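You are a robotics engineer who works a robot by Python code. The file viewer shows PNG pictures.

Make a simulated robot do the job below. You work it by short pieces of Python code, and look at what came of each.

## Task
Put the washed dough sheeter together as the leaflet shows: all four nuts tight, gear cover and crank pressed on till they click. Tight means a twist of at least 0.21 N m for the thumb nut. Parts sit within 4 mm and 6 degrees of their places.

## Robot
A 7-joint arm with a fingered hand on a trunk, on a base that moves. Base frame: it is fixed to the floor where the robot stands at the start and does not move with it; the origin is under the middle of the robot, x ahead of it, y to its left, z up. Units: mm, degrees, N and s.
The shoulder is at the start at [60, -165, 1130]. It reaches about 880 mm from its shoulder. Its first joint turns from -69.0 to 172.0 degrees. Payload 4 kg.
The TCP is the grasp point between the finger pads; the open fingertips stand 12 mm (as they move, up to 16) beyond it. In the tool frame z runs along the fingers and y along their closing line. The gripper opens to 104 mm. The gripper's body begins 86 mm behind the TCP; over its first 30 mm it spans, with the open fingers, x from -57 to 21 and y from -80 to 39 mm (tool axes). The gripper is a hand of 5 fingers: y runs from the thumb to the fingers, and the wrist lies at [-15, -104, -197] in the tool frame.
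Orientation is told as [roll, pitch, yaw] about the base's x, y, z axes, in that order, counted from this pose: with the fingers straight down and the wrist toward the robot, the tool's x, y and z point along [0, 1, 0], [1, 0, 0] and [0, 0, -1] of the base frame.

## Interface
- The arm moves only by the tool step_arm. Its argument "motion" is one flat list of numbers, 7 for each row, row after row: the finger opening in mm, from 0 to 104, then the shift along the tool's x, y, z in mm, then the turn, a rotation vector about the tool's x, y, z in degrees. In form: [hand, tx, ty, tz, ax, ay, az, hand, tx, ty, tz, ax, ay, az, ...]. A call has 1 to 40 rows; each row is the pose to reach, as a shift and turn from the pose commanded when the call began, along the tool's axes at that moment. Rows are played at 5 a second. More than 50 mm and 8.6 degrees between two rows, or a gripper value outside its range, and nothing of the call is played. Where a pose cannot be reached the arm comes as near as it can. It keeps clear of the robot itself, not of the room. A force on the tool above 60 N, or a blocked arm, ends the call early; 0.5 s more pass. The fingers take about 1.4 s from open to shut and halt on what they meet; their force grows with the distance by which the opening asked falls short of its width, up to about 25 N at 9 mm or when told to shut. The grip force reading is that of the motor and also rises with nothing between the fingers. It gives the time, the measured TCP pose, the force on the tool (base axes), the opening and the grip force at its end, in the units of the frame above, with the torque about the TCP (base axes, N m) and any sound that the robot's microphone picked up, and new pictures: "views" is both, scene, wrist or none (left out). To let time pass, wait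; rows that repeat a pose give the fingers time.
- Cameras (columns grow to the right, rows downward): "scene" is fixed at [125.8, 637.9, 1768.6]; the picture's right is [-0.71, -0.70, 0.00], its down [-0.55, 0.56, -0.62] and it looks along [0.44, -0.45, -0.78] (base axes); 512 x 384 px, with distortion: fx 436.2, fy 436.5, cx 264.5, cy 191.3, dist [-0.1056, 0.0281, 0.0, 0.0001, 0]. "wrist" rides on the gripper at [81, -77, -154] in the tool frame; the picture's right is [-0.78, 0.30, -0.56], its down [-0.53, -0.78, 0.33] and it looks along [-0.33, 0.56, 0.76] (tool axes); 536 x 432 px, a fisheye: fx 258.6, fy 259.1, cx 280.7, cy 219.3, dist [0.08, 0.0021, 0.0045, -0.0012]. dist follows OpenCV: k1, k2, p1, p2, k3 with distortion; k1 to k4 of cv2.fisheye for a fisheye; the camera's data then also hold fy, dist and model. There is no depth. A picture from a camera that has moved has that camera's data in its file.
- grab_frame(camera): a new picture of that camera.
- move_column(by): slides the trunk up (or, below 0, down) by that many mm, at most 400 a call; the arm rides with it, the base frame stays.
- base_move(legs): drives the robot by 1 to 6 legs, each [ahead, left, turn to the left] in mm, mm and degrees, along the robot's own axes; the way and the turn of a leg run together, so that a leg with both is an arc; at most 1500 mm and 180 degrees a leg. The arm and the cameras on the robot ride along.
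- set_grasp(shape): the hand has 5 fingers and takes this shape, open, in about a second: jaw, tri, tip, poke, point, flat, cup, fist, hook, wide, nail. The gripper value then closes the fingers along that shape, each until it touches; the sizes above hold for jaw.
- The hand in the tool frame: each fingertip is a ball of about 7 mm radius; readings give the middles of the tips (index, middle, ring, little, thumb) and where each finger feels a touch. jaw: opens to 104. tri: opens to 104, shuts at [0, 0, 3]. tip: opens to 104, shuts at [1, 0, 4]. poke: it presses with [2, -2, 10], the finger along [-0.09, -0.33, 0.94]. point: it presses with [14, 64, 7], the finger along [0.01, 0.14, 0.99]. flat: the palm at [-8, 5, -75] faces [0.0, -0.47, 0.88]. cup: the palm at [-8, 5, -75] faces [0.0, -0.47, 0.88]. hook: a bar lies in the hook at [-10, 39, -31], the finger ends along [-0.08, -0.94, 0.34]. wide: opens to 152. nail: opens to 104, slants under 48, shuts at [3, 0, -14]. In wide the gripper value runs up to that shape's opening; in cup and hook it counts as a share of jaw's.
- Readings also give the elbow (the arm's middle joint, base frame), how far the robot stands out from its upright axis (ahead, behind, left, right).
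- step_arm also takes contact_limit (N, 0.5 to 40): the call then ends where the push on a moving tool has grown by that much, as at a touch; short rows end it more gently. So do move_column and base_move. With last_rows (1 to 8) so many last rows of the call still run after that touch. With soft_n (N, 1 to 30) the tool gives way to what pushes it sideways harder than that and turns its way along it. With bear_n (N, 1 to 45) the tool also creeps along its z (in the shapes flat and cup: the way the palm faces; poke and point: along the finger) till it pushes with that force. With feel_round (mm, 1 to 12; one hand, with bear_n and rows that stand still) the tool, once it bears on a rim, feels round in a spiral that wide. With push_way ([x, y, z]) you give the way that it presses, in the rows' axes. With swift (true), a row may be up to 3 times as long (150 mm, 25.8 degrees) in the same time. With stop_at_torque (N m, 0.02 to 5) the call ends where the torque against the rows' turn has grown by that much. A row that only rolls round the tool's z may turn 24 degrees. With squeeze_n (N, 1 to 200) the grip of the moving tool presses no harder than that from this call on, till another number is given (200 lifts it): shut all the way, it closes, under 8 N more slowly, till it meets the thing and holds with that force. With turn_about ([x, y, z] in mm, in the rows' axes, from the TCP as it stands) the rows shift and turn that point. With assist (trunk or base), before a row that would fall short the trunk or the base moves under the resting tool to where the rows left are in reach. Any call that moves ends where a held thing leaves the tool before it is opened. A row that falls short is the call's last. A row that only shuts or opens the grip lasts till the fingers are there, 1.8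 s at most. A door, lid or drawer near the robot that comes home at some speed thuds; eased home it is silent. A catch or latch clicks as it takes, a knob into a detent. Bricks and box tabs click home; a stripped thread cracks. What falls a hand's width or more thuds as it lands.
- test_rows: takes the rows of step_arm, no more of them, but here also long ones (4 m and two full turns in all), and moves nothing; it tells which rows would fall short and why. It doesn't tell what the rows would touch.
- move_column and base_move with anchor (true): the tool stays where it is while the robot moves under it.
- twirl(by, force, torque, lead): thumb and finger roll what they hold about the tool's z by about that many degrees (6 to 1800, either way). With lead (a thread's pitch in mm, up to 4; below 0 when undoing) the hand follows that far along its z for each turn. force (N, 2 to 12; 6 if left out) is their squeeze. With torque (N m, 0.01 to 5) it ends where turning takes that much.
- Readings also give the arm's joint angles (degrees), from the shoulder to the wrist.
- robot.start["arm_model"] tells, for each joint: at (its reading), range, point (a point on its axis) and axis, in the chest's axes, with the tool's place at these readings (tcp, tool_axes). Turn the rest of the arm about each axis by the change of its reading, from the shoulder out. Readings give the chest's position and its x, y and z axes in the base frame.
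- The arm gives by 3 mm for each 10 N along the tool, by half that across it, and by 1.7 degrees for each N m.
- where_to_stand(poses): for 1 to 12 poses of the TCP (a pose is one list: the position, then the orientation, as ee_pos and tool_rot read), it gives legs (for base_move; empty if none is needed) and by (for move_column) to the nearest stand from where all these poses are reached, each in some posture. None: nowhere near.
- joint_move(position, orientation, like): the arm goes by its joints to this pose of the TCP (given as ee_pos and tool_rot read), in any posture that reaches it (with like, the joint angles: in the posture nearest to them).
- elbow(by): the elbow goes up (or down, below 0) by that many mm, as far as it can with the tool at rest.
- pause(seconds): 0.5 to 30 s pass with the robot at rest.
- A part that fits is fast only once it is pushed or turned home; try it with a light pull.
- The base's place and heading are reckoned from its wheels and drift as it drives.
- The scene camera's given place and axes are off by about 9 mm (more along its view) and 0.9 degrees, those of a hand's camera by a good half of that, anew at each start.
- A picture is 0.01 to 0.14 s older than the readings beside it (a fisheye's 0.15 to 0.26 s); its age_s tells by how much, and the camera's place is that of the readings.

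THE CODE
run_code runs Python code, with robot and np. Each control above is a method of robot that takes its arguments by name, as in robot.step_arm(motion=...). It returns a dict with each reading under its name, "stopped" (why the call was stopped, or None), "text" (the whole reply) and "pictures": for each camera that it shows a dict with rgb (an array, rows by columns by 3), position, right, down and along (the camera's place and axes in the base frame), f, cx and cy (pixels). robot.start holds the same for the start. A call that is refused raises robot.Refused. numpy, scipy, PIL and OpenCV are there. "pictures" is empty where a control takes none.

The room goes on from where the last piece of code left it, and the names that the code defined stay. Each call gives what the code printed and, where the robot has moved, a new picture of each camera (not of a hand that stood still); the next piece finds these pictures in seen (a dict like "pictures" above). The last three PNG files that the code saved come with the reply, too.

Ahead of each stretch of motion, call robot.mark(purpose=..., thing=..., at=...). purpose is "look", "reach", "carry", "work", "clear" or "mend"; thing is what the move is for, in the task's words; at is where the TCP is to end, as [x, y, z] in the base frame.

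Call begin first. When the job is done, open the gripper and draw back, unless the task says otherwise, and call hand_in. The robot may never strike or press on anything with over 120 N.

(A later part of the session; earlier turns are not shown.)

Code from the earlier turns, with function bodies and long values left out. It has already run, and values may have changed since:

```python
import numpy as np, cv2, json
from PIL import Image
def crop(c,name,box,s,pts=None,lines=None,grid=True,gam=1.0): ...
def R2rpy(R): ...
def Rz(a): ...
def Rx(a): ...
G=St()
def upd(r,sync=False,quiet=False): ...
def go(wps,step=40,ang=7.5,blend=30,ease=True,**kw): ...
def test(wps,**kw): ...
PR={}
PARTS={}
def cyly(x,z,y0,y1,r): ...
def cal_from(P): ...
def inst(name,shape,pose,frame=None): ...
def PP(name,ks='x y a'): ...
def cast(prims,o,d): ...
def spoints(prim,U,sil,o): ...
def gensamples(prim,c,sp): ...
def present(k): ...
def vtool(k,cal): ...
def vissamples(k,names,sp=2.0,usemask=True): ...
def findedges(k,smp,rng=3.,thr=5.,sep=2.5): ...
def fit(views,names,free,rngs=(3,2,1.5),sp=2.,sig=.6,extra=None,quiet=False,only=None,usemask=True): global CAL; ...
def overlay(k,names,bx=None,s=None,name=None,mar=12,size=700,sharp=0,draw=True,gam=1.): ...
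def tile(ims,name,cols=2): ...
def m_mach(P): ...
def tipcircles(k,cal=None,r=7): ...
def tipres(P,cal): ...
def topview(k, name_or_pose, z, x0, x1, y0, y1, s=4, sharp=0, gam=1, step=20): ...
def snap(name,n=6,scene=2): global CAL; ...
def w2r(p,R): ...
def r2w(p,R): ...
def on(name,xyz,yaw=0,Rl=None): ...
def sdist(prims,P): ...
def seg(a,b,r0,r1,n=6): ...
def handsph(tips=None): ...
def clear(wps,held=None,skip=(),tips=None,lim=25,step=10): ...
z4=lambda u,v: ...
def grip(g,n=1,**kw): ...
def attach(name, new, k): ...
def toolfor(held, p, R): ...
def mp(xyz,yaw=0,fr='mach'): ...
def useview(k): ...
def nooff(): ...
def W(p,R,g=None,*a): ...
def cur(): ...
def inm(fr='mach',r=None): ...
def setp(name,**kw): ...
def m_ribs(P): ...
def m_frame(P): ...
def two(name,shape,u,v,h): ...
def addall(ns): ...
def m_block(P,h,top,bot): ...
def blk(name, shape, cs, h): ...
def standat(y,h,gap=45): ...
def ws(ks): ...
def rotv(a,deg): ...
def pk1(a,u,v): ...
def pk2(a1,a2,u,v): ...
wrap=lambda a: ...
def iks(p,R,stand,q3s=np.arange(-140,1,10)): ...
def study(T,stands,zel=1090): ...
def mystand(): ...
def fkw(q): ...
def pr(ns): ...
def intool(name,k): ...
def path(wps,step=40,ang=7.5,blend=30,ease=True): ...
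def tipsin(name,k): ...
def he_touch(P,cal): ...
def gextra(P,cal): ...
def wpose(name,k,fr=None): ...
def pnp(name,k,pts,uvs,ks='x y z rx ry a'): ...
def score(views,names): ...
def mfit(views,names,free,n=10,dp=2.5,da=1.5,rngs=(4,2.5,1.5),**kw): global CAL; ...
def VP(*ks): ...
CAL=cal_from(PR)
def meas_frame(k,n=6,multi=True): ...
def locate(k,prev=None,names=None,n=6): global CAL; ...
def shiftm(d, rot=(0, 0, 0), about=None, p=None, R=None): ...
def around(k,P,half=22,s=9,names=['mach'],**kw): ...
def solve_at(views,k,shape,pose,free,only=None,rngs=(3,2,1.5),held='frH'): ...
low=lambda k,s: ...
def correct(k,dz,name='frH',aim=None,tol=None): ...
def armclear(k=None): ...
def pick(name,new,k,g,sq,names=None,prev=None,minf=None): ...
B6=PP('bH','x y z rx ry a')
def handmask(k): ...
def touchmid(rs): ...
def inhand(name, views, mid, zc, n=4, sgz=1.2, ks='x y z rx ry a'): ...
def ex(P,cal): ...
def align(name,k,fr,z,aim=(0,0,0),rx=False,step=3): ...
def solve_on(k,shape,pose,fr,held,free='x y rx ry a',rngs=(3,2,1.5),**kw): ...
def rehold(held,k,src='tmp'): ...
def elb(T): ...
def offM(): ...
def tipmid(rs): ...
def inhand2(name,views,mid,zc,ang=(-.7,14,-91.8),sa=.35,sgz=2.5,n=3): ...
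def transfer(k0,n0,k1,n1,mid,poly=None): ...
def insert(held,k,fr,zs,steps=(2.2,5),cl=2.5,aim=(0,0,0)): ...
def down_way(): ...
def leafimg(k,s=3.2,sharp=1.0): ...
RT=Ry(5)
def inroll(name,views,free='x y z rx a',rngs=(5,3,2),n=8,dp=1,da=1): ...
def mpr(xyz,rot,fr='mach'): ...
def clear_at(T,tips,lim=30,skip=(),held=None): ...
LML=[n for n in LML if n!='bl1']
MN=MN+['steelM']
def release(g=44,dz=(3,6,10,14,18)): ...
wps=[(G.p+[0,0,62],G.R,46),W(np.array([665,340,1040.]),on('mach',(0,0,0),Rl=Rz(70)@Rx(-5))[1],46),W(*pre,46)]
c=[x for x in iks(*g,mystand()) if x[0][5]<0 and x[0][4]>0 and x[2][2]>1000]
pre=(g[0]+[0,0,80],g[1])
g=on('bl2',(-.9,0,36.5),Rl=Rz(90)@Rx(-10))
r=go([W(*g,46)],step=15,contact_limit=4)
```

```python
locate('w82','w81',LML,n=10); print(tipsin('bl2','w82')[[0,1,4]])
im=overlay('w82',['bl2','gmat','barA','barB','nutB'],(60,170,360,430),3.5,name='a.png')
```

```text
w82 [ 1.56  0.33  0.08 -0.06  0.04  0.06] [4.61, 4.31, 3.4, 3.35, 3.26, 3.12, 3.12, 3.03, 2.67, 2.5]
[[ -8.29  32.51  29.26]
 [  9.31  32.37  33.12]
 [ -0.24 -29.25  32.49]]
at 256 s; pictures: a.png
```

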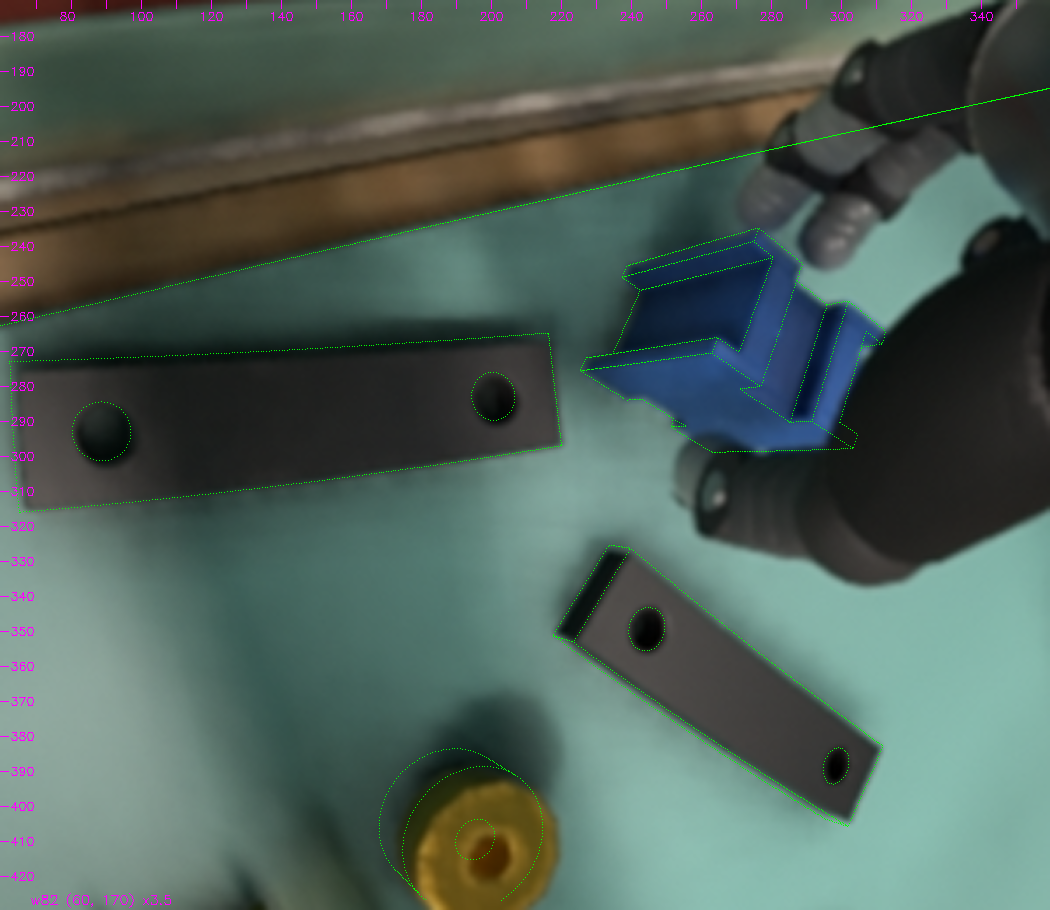

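```python
r=pick('bl2','bH','w83',16,10,prev='w82')
LML=[n for n in LML if n!='bl2']
print(r['touch'])
assert r['grip_force']>7
G.views['w83']['inst']=[n if n!='bl2g' else 'bH' for n in G.views['w83']['inst']]
G.off=(np.array([-1.8,0.,0.]),np.eye(3))
a=toolfor('bH',*mp((0,0,193),0,'frR')); b_=toolfor('bH',*mp((0,0,161),0,'frR'))
m=toolfor('bH',*mp((20,60,197),-15,'frL'))
wps=[(G.p+[0,0,90],G.R,16),W(*m),W(*a),W(*b_)]
clear(wps,held='bH',lim=18); test(wps)
im=overlay('w83',['bH'],(200,190,340,340),5,name='a.png')
```

```text
time_s:258.2 | ee_pos:[757.4, 543.5, 863.7] | tool_rot:[-9.8, 0.1, 33.9] | ft_force:[-0.6, -0.7, 0.3] | torque:[0.0, 0.0, 0.0] | finger_gap:20.2 | grip_force:9.8 | joint angles:[89.8, 2.4, -101.0, 90.5, 53.5, -61.4, 53.7]   {'mean force': [0.19, -0.03, -0.14], 'touch': [[9.2, 12.4, 5.1], [-9.0, 11.9, 3.6], None, None, [0.0, -16.5, 2.5]], "joints allow a turn about the tool's z of": [90.0, -110.0]}
[[8.8, 16.1, 3.8], [-8.5, 16.3, 3.6], [-25.1, -5.2, -65.4], [-37.3, -5.7, -70.2], [-0.6, -21.3, 3.2]]
w83 [ 2.06 -0.19 -0.91 -0.1   0.07 -0.05] [5.03]
bl2g.x=758.48(0.23) bl2g.y=540.33(0.14) bl2g.a=-55.19(0.49)
{'w83': (281, 0.36)}
[[ -8.19  19.37  28.96]
 [  8.83  19.34  32.1 ]
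 [  0.43 -18.15  31.32]]
[-3.02, 5.41, -33.86, 0.4, 9.8, -89.17]
[[9.2, 12.4, 5.1], [-9.0, 11.9, 3.6], None, None, [0.0, -16.5, 2.5]]
clearance {'mach/held': (12.9, '74/74'), 'gmat/held': (12.1, '1/74'), 'barA/held': (13.7, '1/74'), 'frR/held': (9.6, '74/74')}
every row is in reach
fingertips at the last pose, as now bent (base frame): [[552.0, 9.0, 1023.0], [570.0, 7.0, 1026.0], [569.0, -15.0, 1097.0], [580.0, -19.0, 1104.0], [553.0, -29.0, 1025.0]]
at 258 s; pictures: scene, wrist, a.png
```

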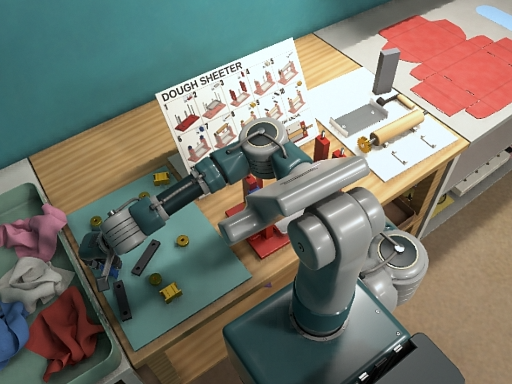

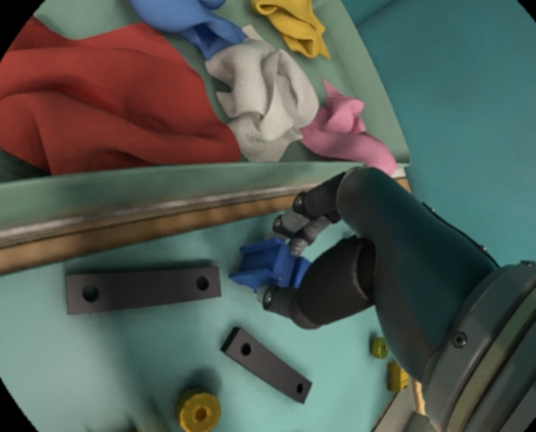

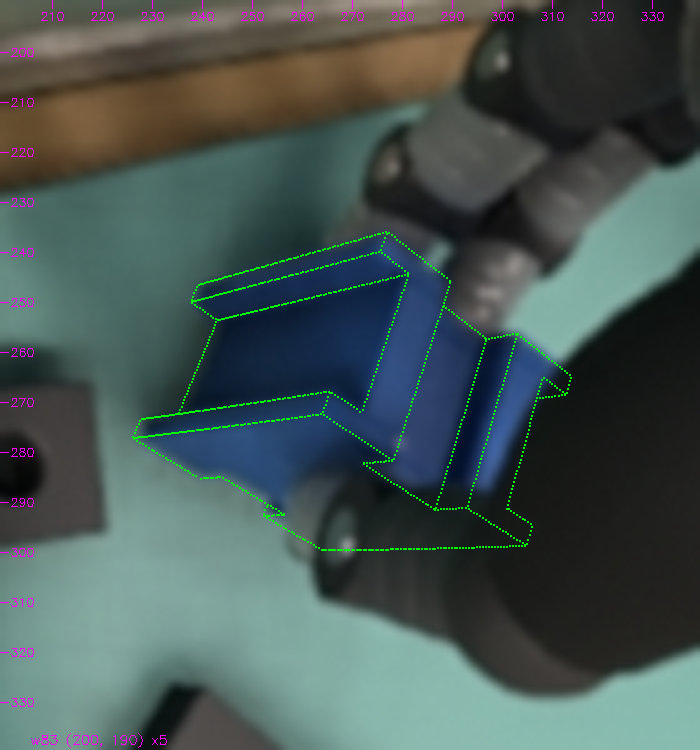

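```python
robot.mark(purpose='carry',thing='second blue bearing block',at=list(map(float,W(*toolfor('bH',*mp((0,0,88),0,'frR')))[0])))
r=go(wps,step=38)
MN=MN+['blL']
snap('w84',6); locate('w84',None,n=6)
print(wpose('bH','w84','frR'))
rs=[G.views[k]['r'] for k in('w83','w84')]; print(touchmid(rs),tipmid(rs))
inhand2('bH',['w83','w84'],tipmid(rs)-.8,31,ang=(0.2,9.8,-89.5),sa=.8,n=4)
print(wpose('bH','w84','frR'),tipsin('bH','w84')[[0,1,4]], wpose('bH','w83','tab'))
tile([overlay('w84',['bH','frR','mach'],(205,225,315,315),7,sharp=1,gam=.65,draw=d) for d in(True,False)],'a.png')
```

```text
time_s:263.4 | ee_pos:[556.5, -6.7, 1029.5] | tool_rot:[-9.5, 0.2, 78.0] | ft_force:[0.2, 0.6, -0.1] | torque:[-0.04, -0.01, 0.0] | finger_gap:20.2 | grip_force:9.8 | joint angles:[92.0, 87.4, -74.9, 98.1, 125.9, -88.8, -75.7]   {'touch': [[9.0, 12.4, 4.5], [-8.7, 11.9, 3.7], None, None, [0.1, -16.5, 2.4]], "joints allow a turn about the tool's z of": [160.0, -110.0]}
w84 [-1.58 -0.99 -0.03 -0.21  0.03 -0.24] [5.02, 5.02, 5.02, 5.02, 4.98, 4.89]
[ -1.93  -0.64 160.46  -0.23   0.3   -0.2 ]
-2.175 -2.549999999999999
bH.x=-2.95(0.28) bH.y=5.17(0.29) bH.z=-34.96(0.48) bH.rx=0.17(0.32) bH.ry=10.01(0.37) bH.a=-89.21(0.32)
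{'w83': (253, 0.27), 'w84': (299, 0.4)}
scores [np.float32(3.98), np.float32(3.98), np.float32(3.98), np.float32(3.98)]
[ -1.51  -0.59 159.41  -0.46   0.51  -0.25] [[ -8.74  19.19  30.04]
 [  8.26  19.16  33.25]
 [ -0.09 -18.33  32.29]] [758.76 540.01  -1.04  -0.22   0.21 -55.24]
at 263 s; pictures: scene, wrist, a.png
```

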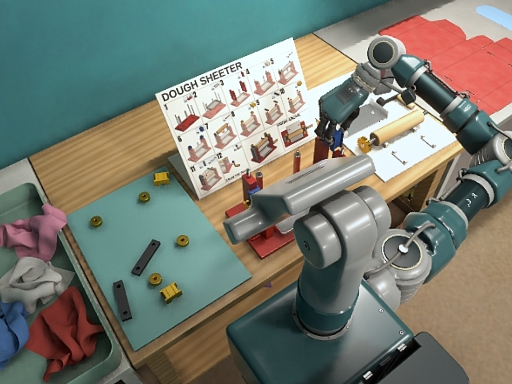

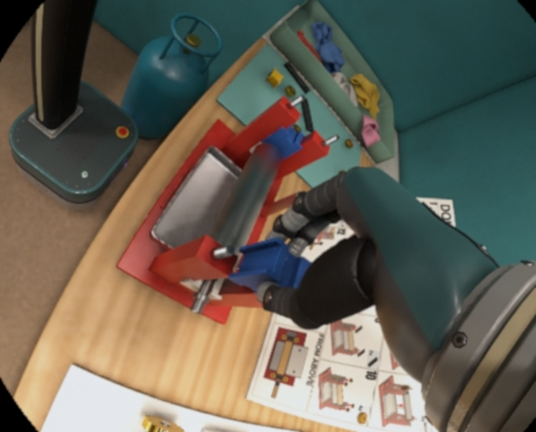

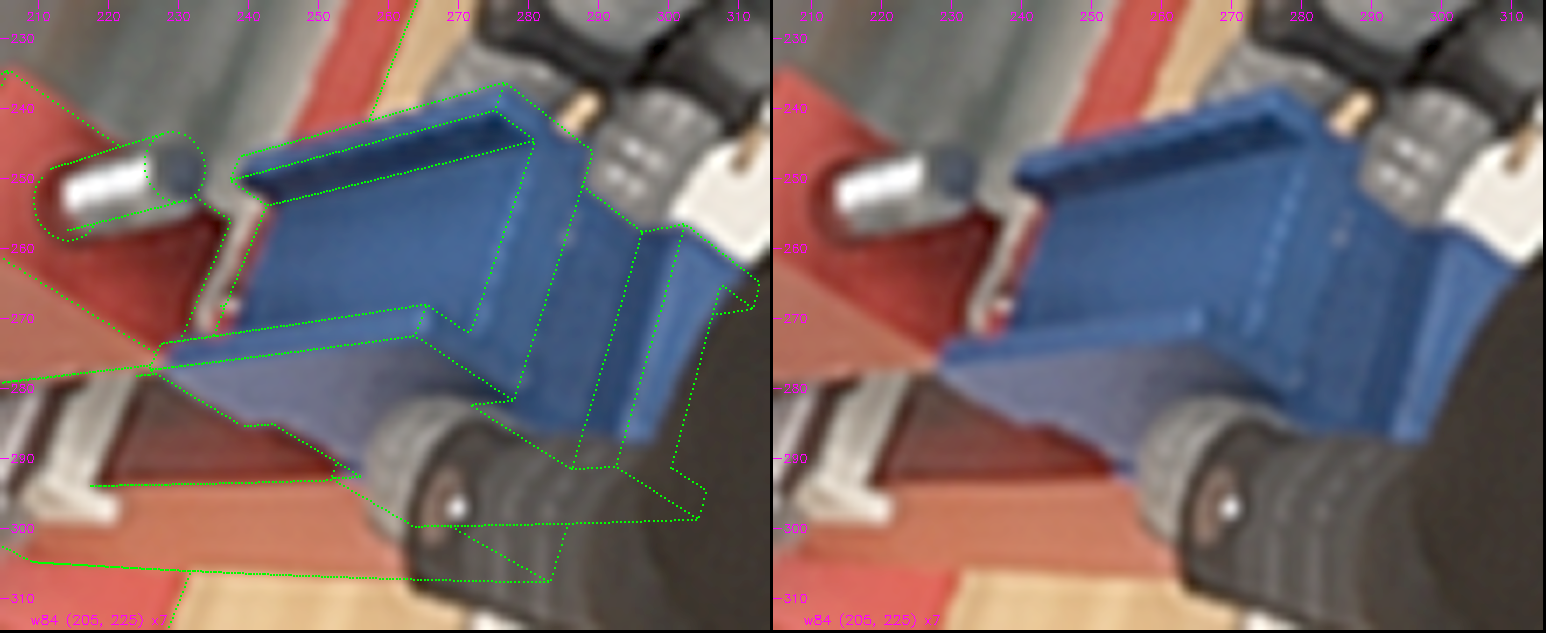

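```python
r=align('bH','w84','frR',153.5,step=4)
snap('w85',6); locate('w85','w84',n=2); print(wpose('bH','w85','frR'))
tile([overlay('w85',['bH','frR','mach'],(205,235,295,315),9,sharp=1,gam=.65,draw=d) for d in(True,False)],'a.png')
```

```text
offset [-3.6  -0.15 -0.56] [-0.17  0.34 -0.19]
time_s:264.1 | ee_pos:[559.2, -8.4, 1022.0] | tool_rot:[-10.3, -0.1, 78.2] | ft_force:[0.2, 0.2, 0.1] | torque:[-0.01, 0.01, 0.02] | finger_gap:20.2 | grip_force:10.0 | joint angles:[91.2, 87.9, -75.4, 98.4, 126.1, -87.1, -77.0]   {'touch': [[9.3, 12.5, 3.5], [-9.0, 12.6, 4.2], None, None, [0.3, -16.5, 2.9]], "joints allow a turn about the tool's z of": [160.0, -110.0]}
w85 [-2.36  0.3   2.95 -0.09  0.28 -0.27] [4.97, 4.01]
[  0.43   1.24 155.61   0.02  -0.05  -0.2 ]
at 264 s; pictures: scene, wrist, a.png
```

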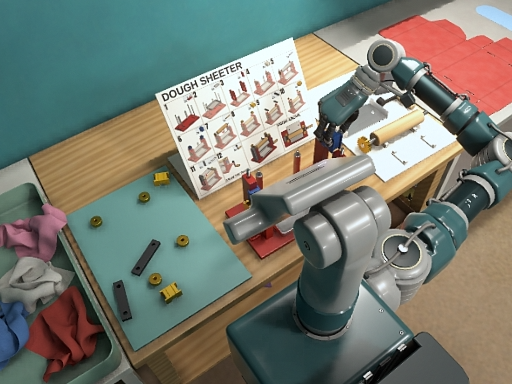

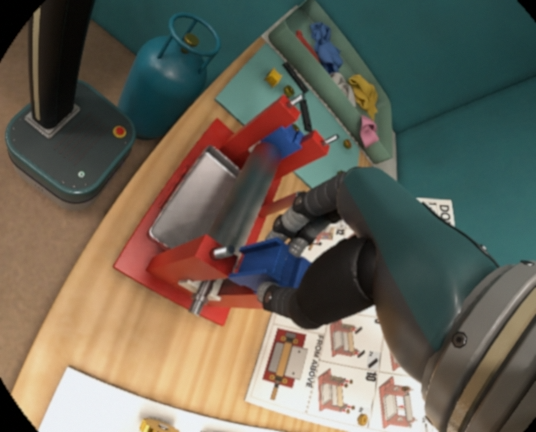

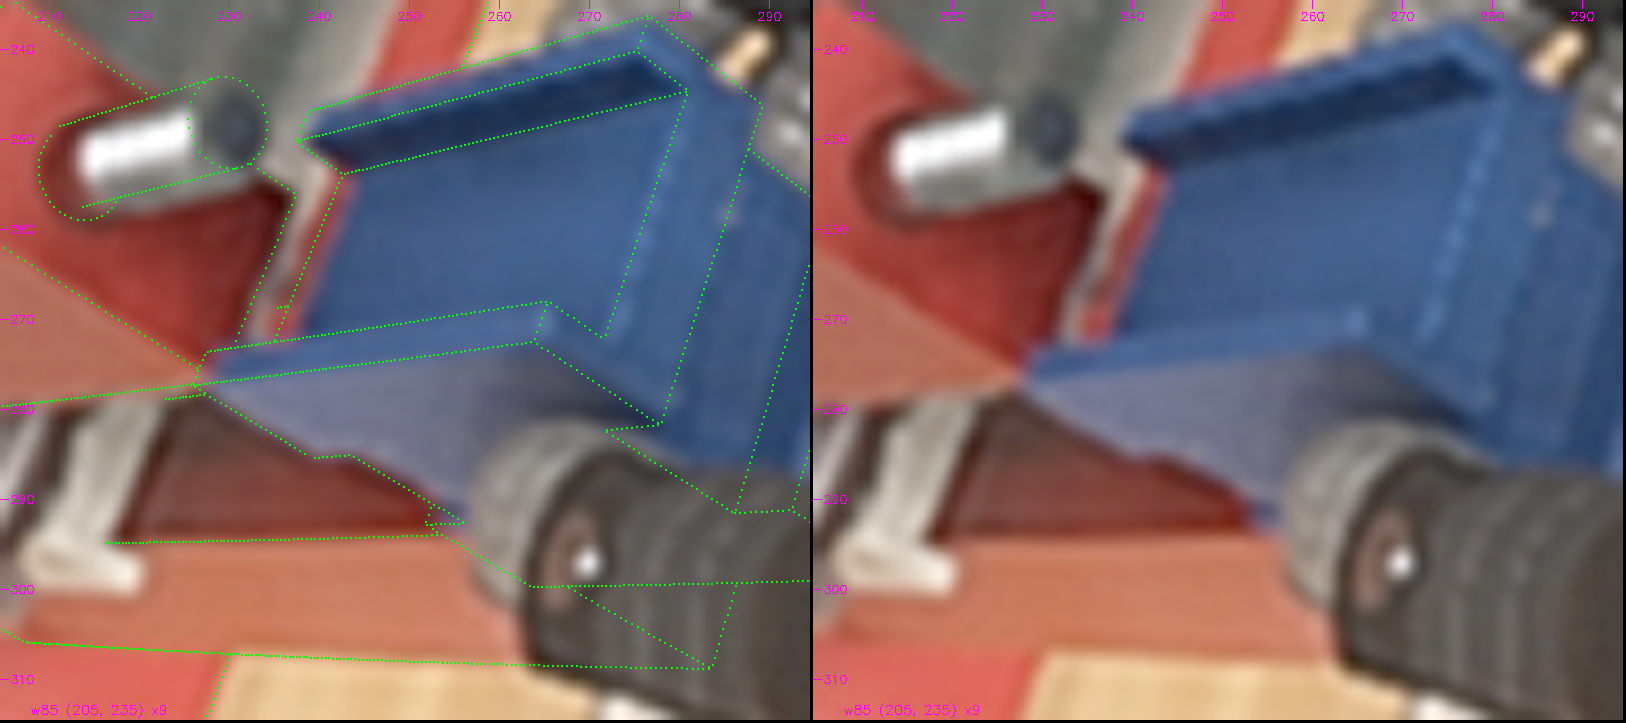

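```python
def colview(k,kn,fn):
    c=dict(G.views[k]); im=c['rgb'].astype(np.float32); v=np.clip(fn(im[...,0],im[...,1],im[...,2]),0,255)
    for key in list(c):
        if key not in('rgb','r','cmd','stand','inst','tp','position','right','down','along','f','cx','cy','fy','dist','model','S','age_s'): print('extra key',key)
    c['rgb']=np.repeat(v[...,None],3,2).astype(np.uint8); G.views[kn]=c
    for a,b_ in zip(VP(kn),VP(k)): PR[a]=PR[b_]
    global CAL; CAL=cal_from(PR)
colview('w85','w85c',lambda r,g,b:110+1.6*(b-np.maximum(r,g))+0*r)
Image.fromarray(crop(G.views['w85c']['rgb'],None,(205,225,315,315),7)).save('a.png')
```

```text
extra key std
at 264 s; pictures: a.png
```

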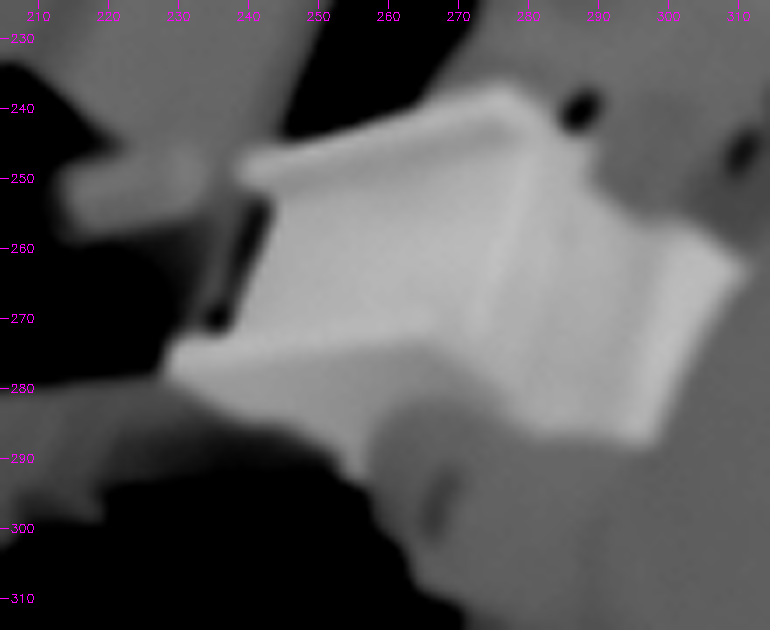

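```python
sv=[PR[a] for a in B6]
for ry in(10,8.5,7):
    PR.update(zip(B6,sv)); PR['bH.y']=sv[1]-(10-ry)*.75
    inhand2('bH',['w85','w85c','w84'],tipmid(rs)-.8,31,ang=(0.2,ry,-89.5),sa=1.0,n=2); print(wpose('bH','w85','frR'))
tile([overlay('w85',['bH','frR','mach'],(205,235,315,315),7,sharp=1,gam=.65,draw=d) for d in(True,False)],'a.png')
```

```text
bH.x=-2.68(0.23) bH.y=4.48(0.23) bH.z=-34.67(0.47) bH.rx=0.63(0.27) bH.ry=9.47(0.37) bH.a=-89.19(0.27)
{'w85': (297, 0.24), 'w85c': (247, 0.39), 'w84': (299, 0.24)}
scores [np.float32(4.07), np.float32(3.98)]
[  1.06   1.5  156.01   0.47  -0.6   -0.17]
bH.x=-2.47(0.23) bH.y=4.05(0.21) bH.z=-34.66(0.47) bH.rx=1.16(0.29) bH.ry=8.46(0.33) bH.a=-89.29(0.27)
{'w85': (297, 0.23), 'w85c': (247, 0.37), 'w84': (295, 0.25)}
scores [np.float32(4.1), np.float32(3.98)]
[  1.48   1.71 156.1    1.02  -1.6   -0.27]
bH.x=-2.40(0.24) bH.y=3.94(0.21) bH.z=-34.67(0.47) bH.rx=1.38(0.29) bH.ry=8.10(0.32) bH.a=-89.30(0.26)
{'w85': (293, 0.24), 'w85c': (248, 0.38), 'w84': (290, 0.25)}
scores [np.float32(4.12), np.float32(4.04)]
[  1.59   1.77 156.12   1.24  -1.96  -0.29]
at 264 s; pictures: a.png
```

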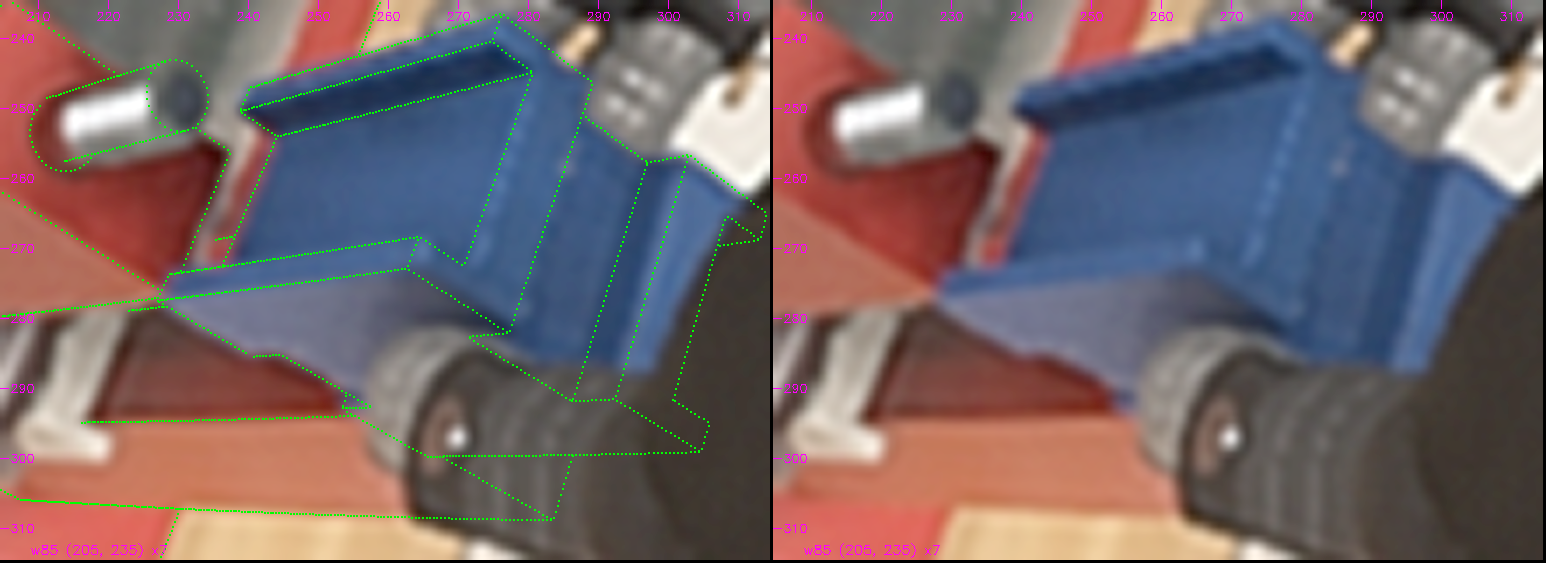

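```python
setp('bH',x=-2.62,y=4.35,z=-34.67,rx=.7,ry=9.2,a=-89.2); print(wpose('bH','w85','frR'))
r=insert('bH','w85','frR',(154.5,141,86),cl=3.5,aim=(0,0,0))
snap('w86',4); locate('w86','w85',n=3); print(wpose('bH','w86','frR'))
im=overlay('w86',['bH','frR','mach'],(180,180,340,340),5,name='a.png',gam=.7)
```

```text
[  1.18   1.56 156.04   0.54  -0.86  -0.19]
offset [-2.97  0.98  1.55] [-0.16  0.29 -0.4 ]
time_s:268.6 | ee_pos:[557.3, -9.1, 957.5] | tool_rot:[-9.2, 0.4, 78.6] | ft_force:[1.4, 0.4, -0.1] | torque:[-0.01, -0.04, 0.02] | finger_gap:20.1 | grip_force:9.5 | joint angles:[84.1, 89.3, -79.1, 99.8, 125.1, -79.6, -83.2] | STOP: stopped in row 19: the force on the tool changed by as much as was asked; the commanded pose now lies on the row's line, as far along as the tool got {'touch': [[8.9, 12.0, 4.4], [-9.0, 12.1, 4.5], None, None, [-0.2, -16.8, 2.9]], "joints allow a turn about the tool's z of": [210.0, -120.0], 'stopped in row 19': "the force on the tool changed by as much as was asked; the commanded pose now lies on the row's line, as far along as the tool got"}
[  0.98   2.29 123.55  -9.2    0.4   89.77]
w86 [-1.56  0.08 -0.08 -0.23 -0.04 -0.1 ] [4.77, 4.7, 4.7]
[ 0.27  0.02 88.14  0.03 -0.18  0.45]
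at 269 s; pictures: scene, wrist, a.png
```

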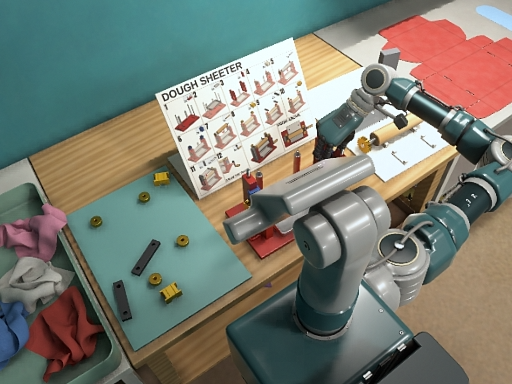

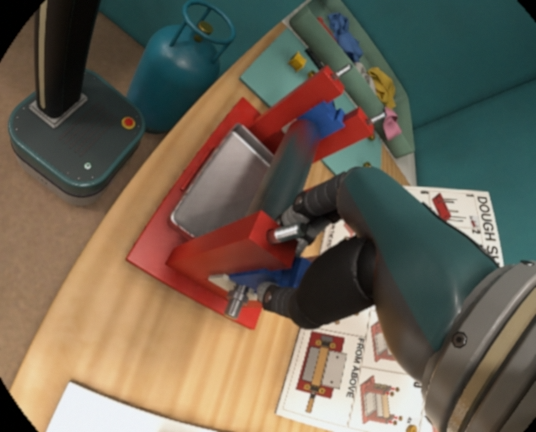

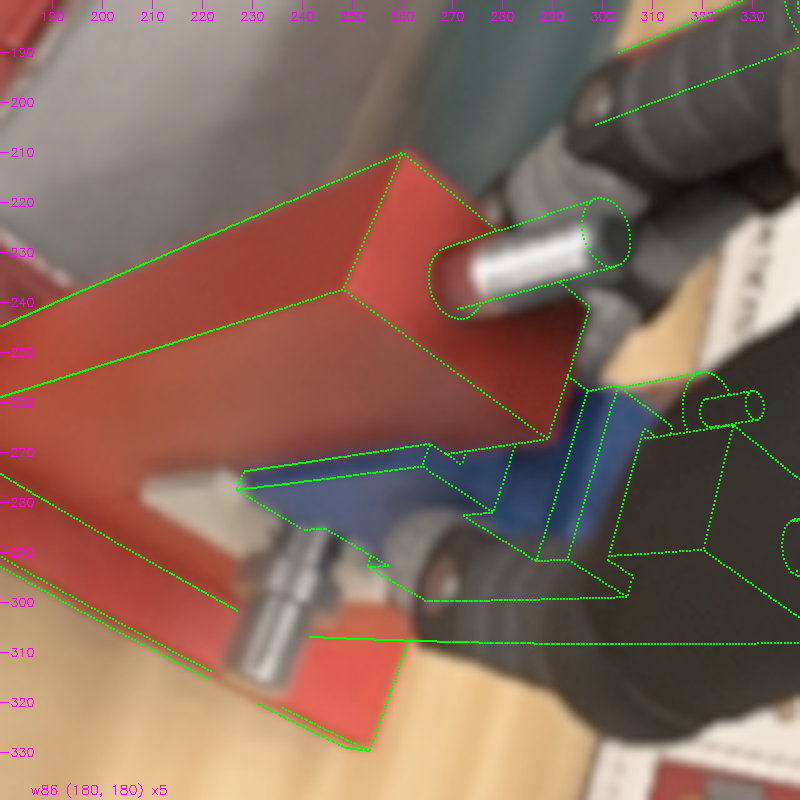

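```python
robot.mark(purpose='clear',thing='second blue bearing block',at=list(map(float,G.p+[0,0,90])))
r=release()
G.scene=[n for n in G.scene if n!='bH']; inst('blR','blue',[0,0,81.6,0,0,0],'frR'); G.scene.append('blR')
snap('w87',6); locate('w87','w86',n=2); fit(['w87'],['blR'],PP('blR','z'))
im=overlay('w87',['blR','whR','frR','mach'],(180,200,340,360),5,name='a.png',gam=.7)
tile([overlay(k,['steelM'],b,14,sharp=1,gam=.75,draw=False) for k,b in(('w87',(200,275,255,330)),('w86',(210,275,265,330)))],'b.png')
```

```text
time_s:270.1 | ee_pos:[557.6, -8.7, 976.6] | tool_rot:[-9.2, 0.2, 78.7] | ft_force:[-0.2, -0.5, -0.5] | torque:[-0.01, 0.03, 0.01] | finger_gap:42.9 | grip_force:0.1 | joint angles:[85.4, 88.9, -77.3, 99.4, 125.3, -82.2, -81.2]   {"joints allow a turn about the tool's z of": [170.0, -120.0]}
w87 [-1.68  0.14 -0.72 -0.23 -0.07 -0.26] [4.84, 4.63]
blR.z=82.84(0.33)
{'w87': (177, 0.52)}
at 270 s; pictures: scene, wrist, a.png, b.png
```

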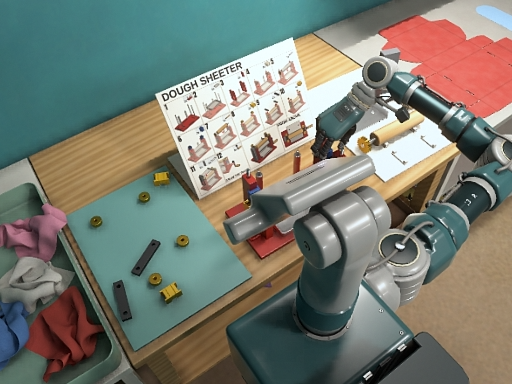

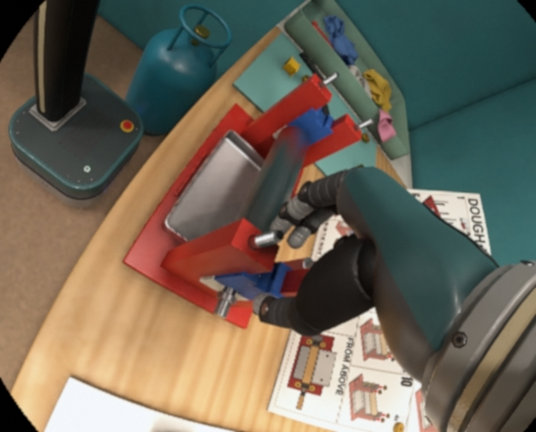

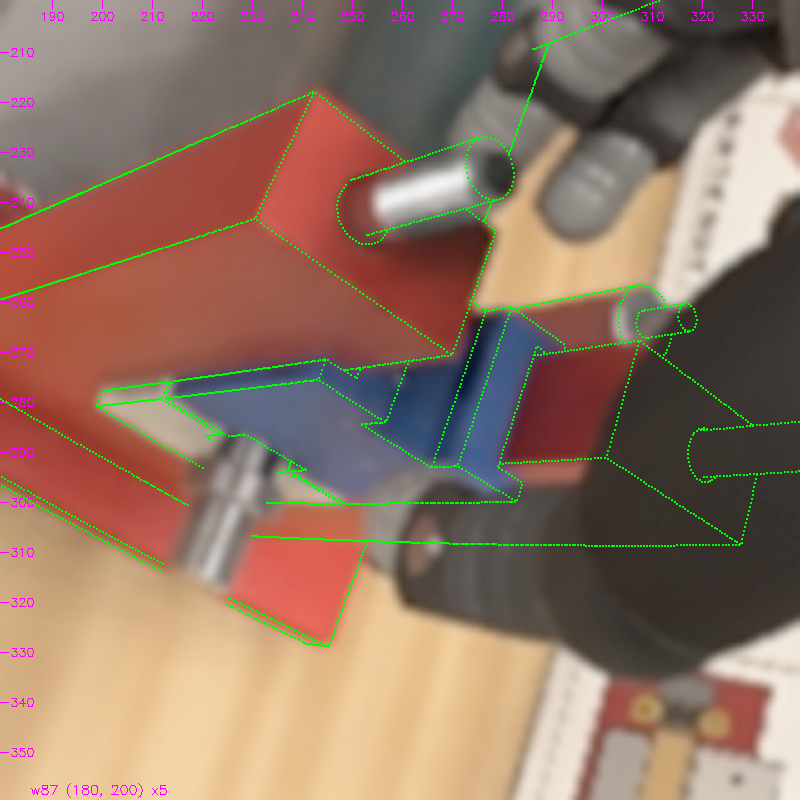

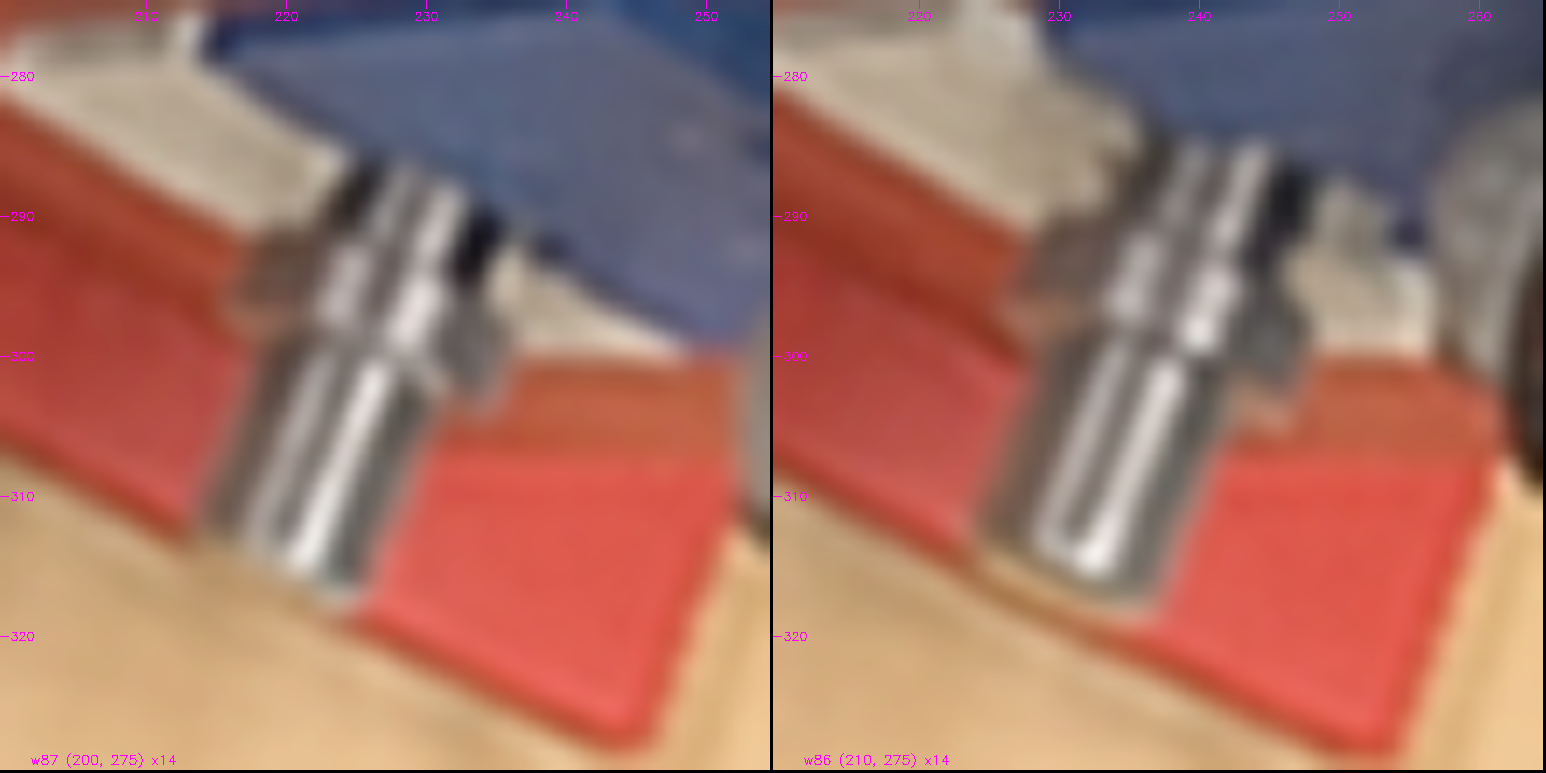

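```python
setp('blR',z=82); MN=MN+['blR']; nooff()
PARTS['steel']=lambda P:[cyly(0,0,-P['Rl'],P['Rl'],P['Rr']),cyly(0,0,P['se'],P['g1'],P['ar']),cyly(0,0,P['g0'],P['g1'],P['gr']),cyly(0,0,P['c0'],P['c1'],P['cr'])]
PR.update(c0=-129.,c1=-135.,cr=9.5)
fit(['w84','w85','w86','w87'],['steelM'],['c0','c1','cr','se'],rngs=(3,2,1.5))
G.off=(np.array([-4.5,-1.5,1.5]),np.eye(3))
g=on('wood',(0,12,-1.5),Rl=RT); pre=(g[0]+[0,0,70],g[1])
wps=[(G.p+[0,0,65],G.R,56),W(np.array([540,-140,1035.]),on('mach',(0,0,0),Rl=Rz(45)@Rx(-4))[1],56),W(*pre,56)]
RML=['wmat','wood','feed','cover','mach','frR','leaf']
test(wps+[W(*g,56)]); clear(wps,lim=25)
robot.mark(purpose='reach',thing='wooden roller',at=list(map(float,W(*g)[0])))
r=go(wps,step=40); print(r['elbow'],r['fingertips'])
snap('w88',6); locate('w88','w66',RML,n=6)
fit(['w88'],['wood'],PP('wood','x y a'),rngs=(2,1.5))
im=overlay('w88',RML,(40,20,500,420),2.2,name='a.png')
```

```text
c0=-129.15(0.25) c1=-134.32(0.22) cr=8.71(0.23) se=-149.20(0.55)
{'w84': (248, 0.34), 'w85': (256, 0.3), 'w86': (255, 0.59), 'w87': (222, 0.63)}
every row is in reach
fingertips at the last pose, as now bent (base frame): [[571.0, -307.0, 847.0], [567.0, -325.0, 847.0], [534.0, -334.0, 911.0], [530.0, -344.0, 918.0], [512.0, -303.0, 853.0]]
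clearance {'mach/fing': (22.6, '11/43'), 'frR/fing': (14.8, '1/43'), 'frR/thumb': (15.1, '1/43'), 'blR/fing': (17.5, '1/43'), 'blR/thumb': (16.9, '1/43')}
time_s:273.6 | ee_pos:[541.0, -309.5, 924.0] | tool_rot:[0.3, 4.8, -12.4] | ft_force:[1.1, 0.2, -0.1] | torque:[-0.02, 0.04, 0.01] | finger_gap:54.8 | grip_force:0.0 | joint angles:[76.7, 86.8, -74.7, 58.2, 103.9, -62.7, -30.1]   {"joints allow a turn about the tool's z of": [140.0, -30.0]}
[213.8, -85.7, 1124.5] [[8.8, 34.9, 4.0], [-9.5, 34.8, 3.4], [-24.8, -7.5, -55.9], [-35.9, -9.1, -61.3], [-1.1, -36.1, 2.8]]
w88 [-7.15 -2.08  0.54  0.42  0.4  -0.13] [5.97, 5.97, 5.97, 5.97, 4.93, 4.85]
wood.x=538.92(0.16) wood.y=-326.64(0.11) wood.a=-12.36(0.11)
{'w88': (362, 0.2)}
at 274 s; pictures: scene, wrist, a.png
```

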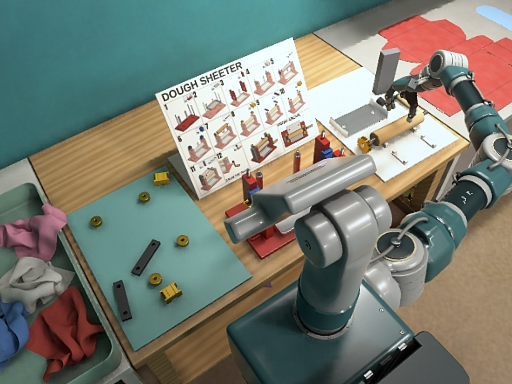

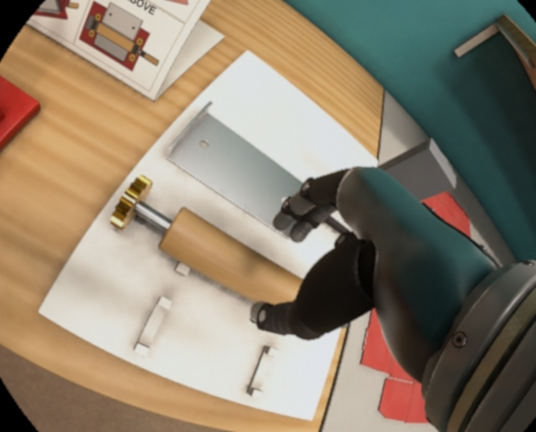

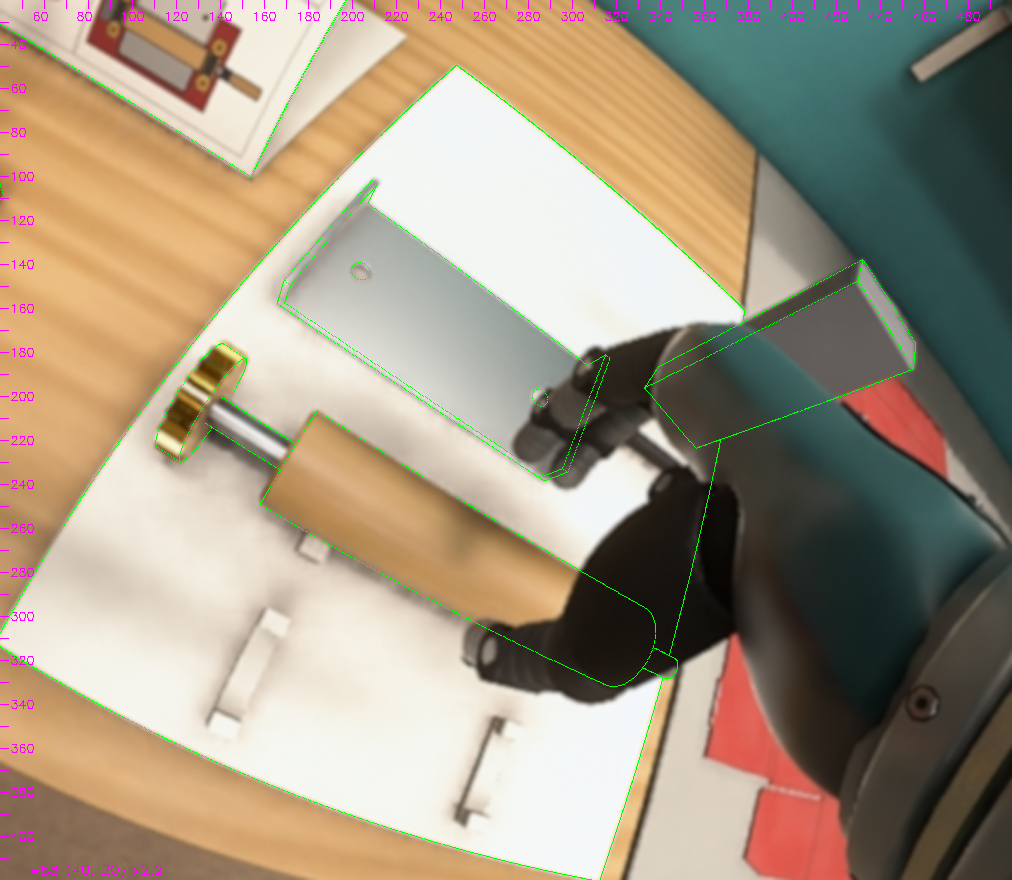

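```python
useview('w88')
g=on('wood',(1.0,11,-1.5),Rl=RT)
r=go([W(*g,56)],step=12,contact_limit=4)
snap('w89',4); locate('w89','w88',RML,n=3); print(tipsin('wood','w89'))
im=overlay('w89',RML,(60,60,420,400),2.5,name='a.png')
```

```text
offset [-7.36 -1.32  0.39] [ 0.63  0.09 -0.05]
time_s:276.8 | ee_pos:[547.0, -309.6, 854.3] | tool_rot:[-0.4, 4.7, -12.8] | ft_force:[0.2, 0.7, 0.2] | torque:[-0.03, 0.0, 0.0] | finger_gap:54.8 | grip_force:0.0 | joint angles:[67.9, 85.1, -78.2, 56.9, 110.9, -51.8, -33.5]   {"joints allow a turn about the tool's z of": [140.0, -30.0]}
w89 [-8.06 -3.66  0.43  0.38  0.4  -0.14] [5.84, 4.58, 4.07]
[[ 35.58  19.35  -9.16]
 [ 35.42   1.05  -8.52]
 [ -1.44 -13.89  54.4 ]
 [ -2.61 -24.97  59.95]
 [-35.08   9.88  -1.53]]
at 277 s; pictures: scene, wrist, a.png
```

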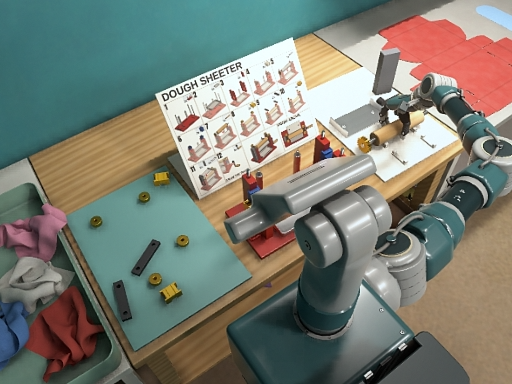

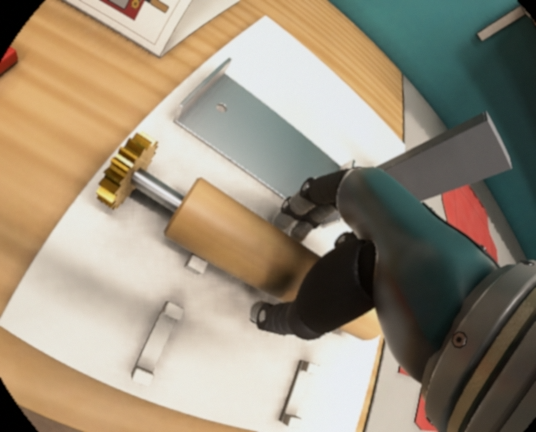

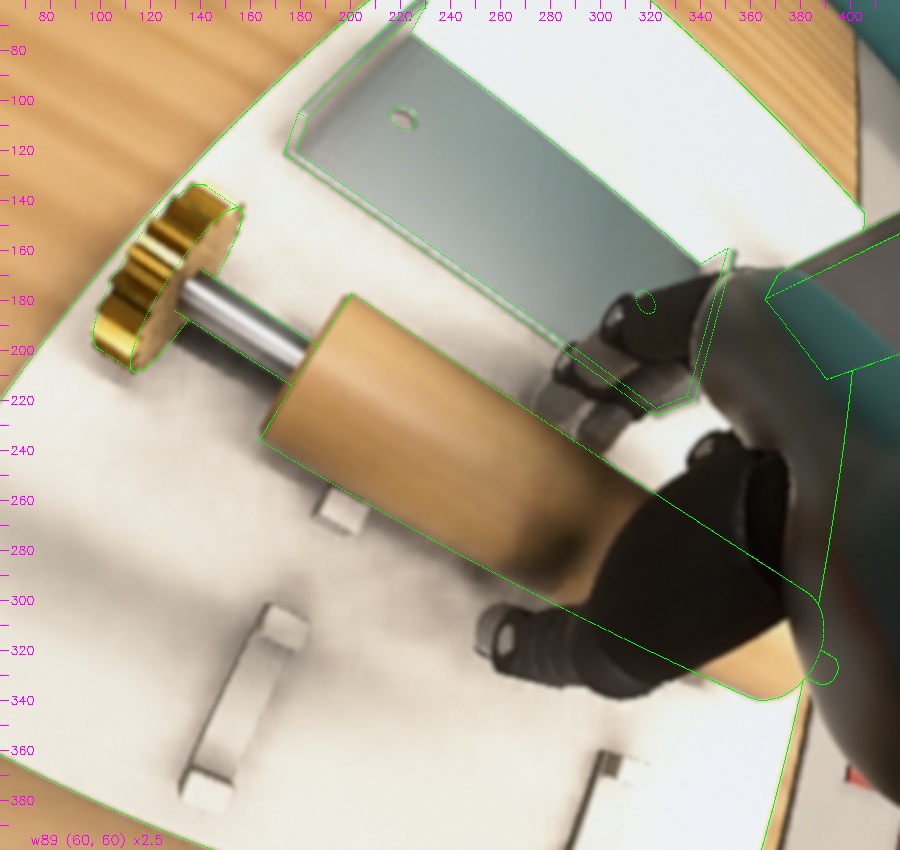

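```python
r=grip(27,3,squeeze_n=20)
if r['grip_force']<14: r=grip(27,3)
print(r['fingertips'])
assert r['grip_force']>14
robot.mark(purpose='carry',thing='wooden roller',at=list(map(float,W(*on('mach',(0,11,125),Rl=RT))[0])))
attach('wood','rH','w89'); RML=[n for n in RML if n!='wood']
r=go([(G.p+[0,0,30],G.R,27)],step=8,ease=False)
snap('w90',4); locate('w90','w89',RML,n=2)
inroll('rH',['w90'],n=6); print(wpose('rH','w90'))
im=overlay('w90',['rH'],(60,60,420,400),2.5,name='a.png')
```

```text
time_s:278.4 | ee_pos:[543.9, -310.4, 853.2] | tool_rot:[-0.4, 4.8, -12.8] | ft_force:[-1.9, 0.5, 0.1] | torque:[-0.03, 0.02, 0.02] | finger_gap:35.4 | grip_force:20.1 | joint angles:[67.8, 85.1, -78.2, 57.0, 110.9, -51.8, -33.5]   {'mean force': [-1.37, 0.52, 0.07], 'touch': [[9.4, 19.9, 3.1], [-9.3, 20.9, 2.7], None, None, [0.1, -20.8, 1.9]], "joints allow a turn about the tool's z of": [140.0, -30.0]}
[[8.9, 24.7, 4.5], [-8.6, 24.8, 3.0], [-25.3, -7.1, -62.7], [-35.9, -8.0, -69.5], [0.2, -26.0, 2.8]]
time_s:279.6 | ee_pos:[544.5, -312.0, 885.1] | tool_rot:[-0.4, 4.7, -12.8] | ft_force:[-0.7, 0.4, -4.2] | torque:[0.0, 0.02, -0.01] | finger_gap:35.1 | grip_force:20.3 | joint angles:[70.8, 86.0, -75.6, 57.8, 107.1, -56.4, -31.5]   {'touch': [[9.0, 21.6, 3.2], [-9.4, 20.8, 3.2], None, None, [-0.1, -21.2, 1.5]], "joints allow a turn about the tool's z of": [140.0, -30.0]}
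w90 [-6.13 -2.79 -1.62  0.39  0.42 -0.09] [6.02, 6.01]
rH.x=9.02(0.50) rH.y=-9.16(0.17) rH.z=-1.68(0.76) rH.rx=1.88(0.34) rH.a=3.34(0.23)
{'w90': (305, 0.54)}
scores [np.float32(4.07), np.float32(3.69), np.float32(3.69), np.float32(3.59), np.float32(3.59), np.float32(3.19)]
[[ 16.38  16.96  -4.88]
 [ 16.13  -0.51  -3.48]
 [ -7.63 -12.84  68.3 ]
 [ -8.67 -24.75  75.02]
 [-34.38  11.44   1.62]] [17.09 16.5  68.73 75.52 34.42]
[ 549.48 -327.92  879.72    2.1     0.01   -9.33]
at 280 s; pictures: scene, wrist, a.png
```

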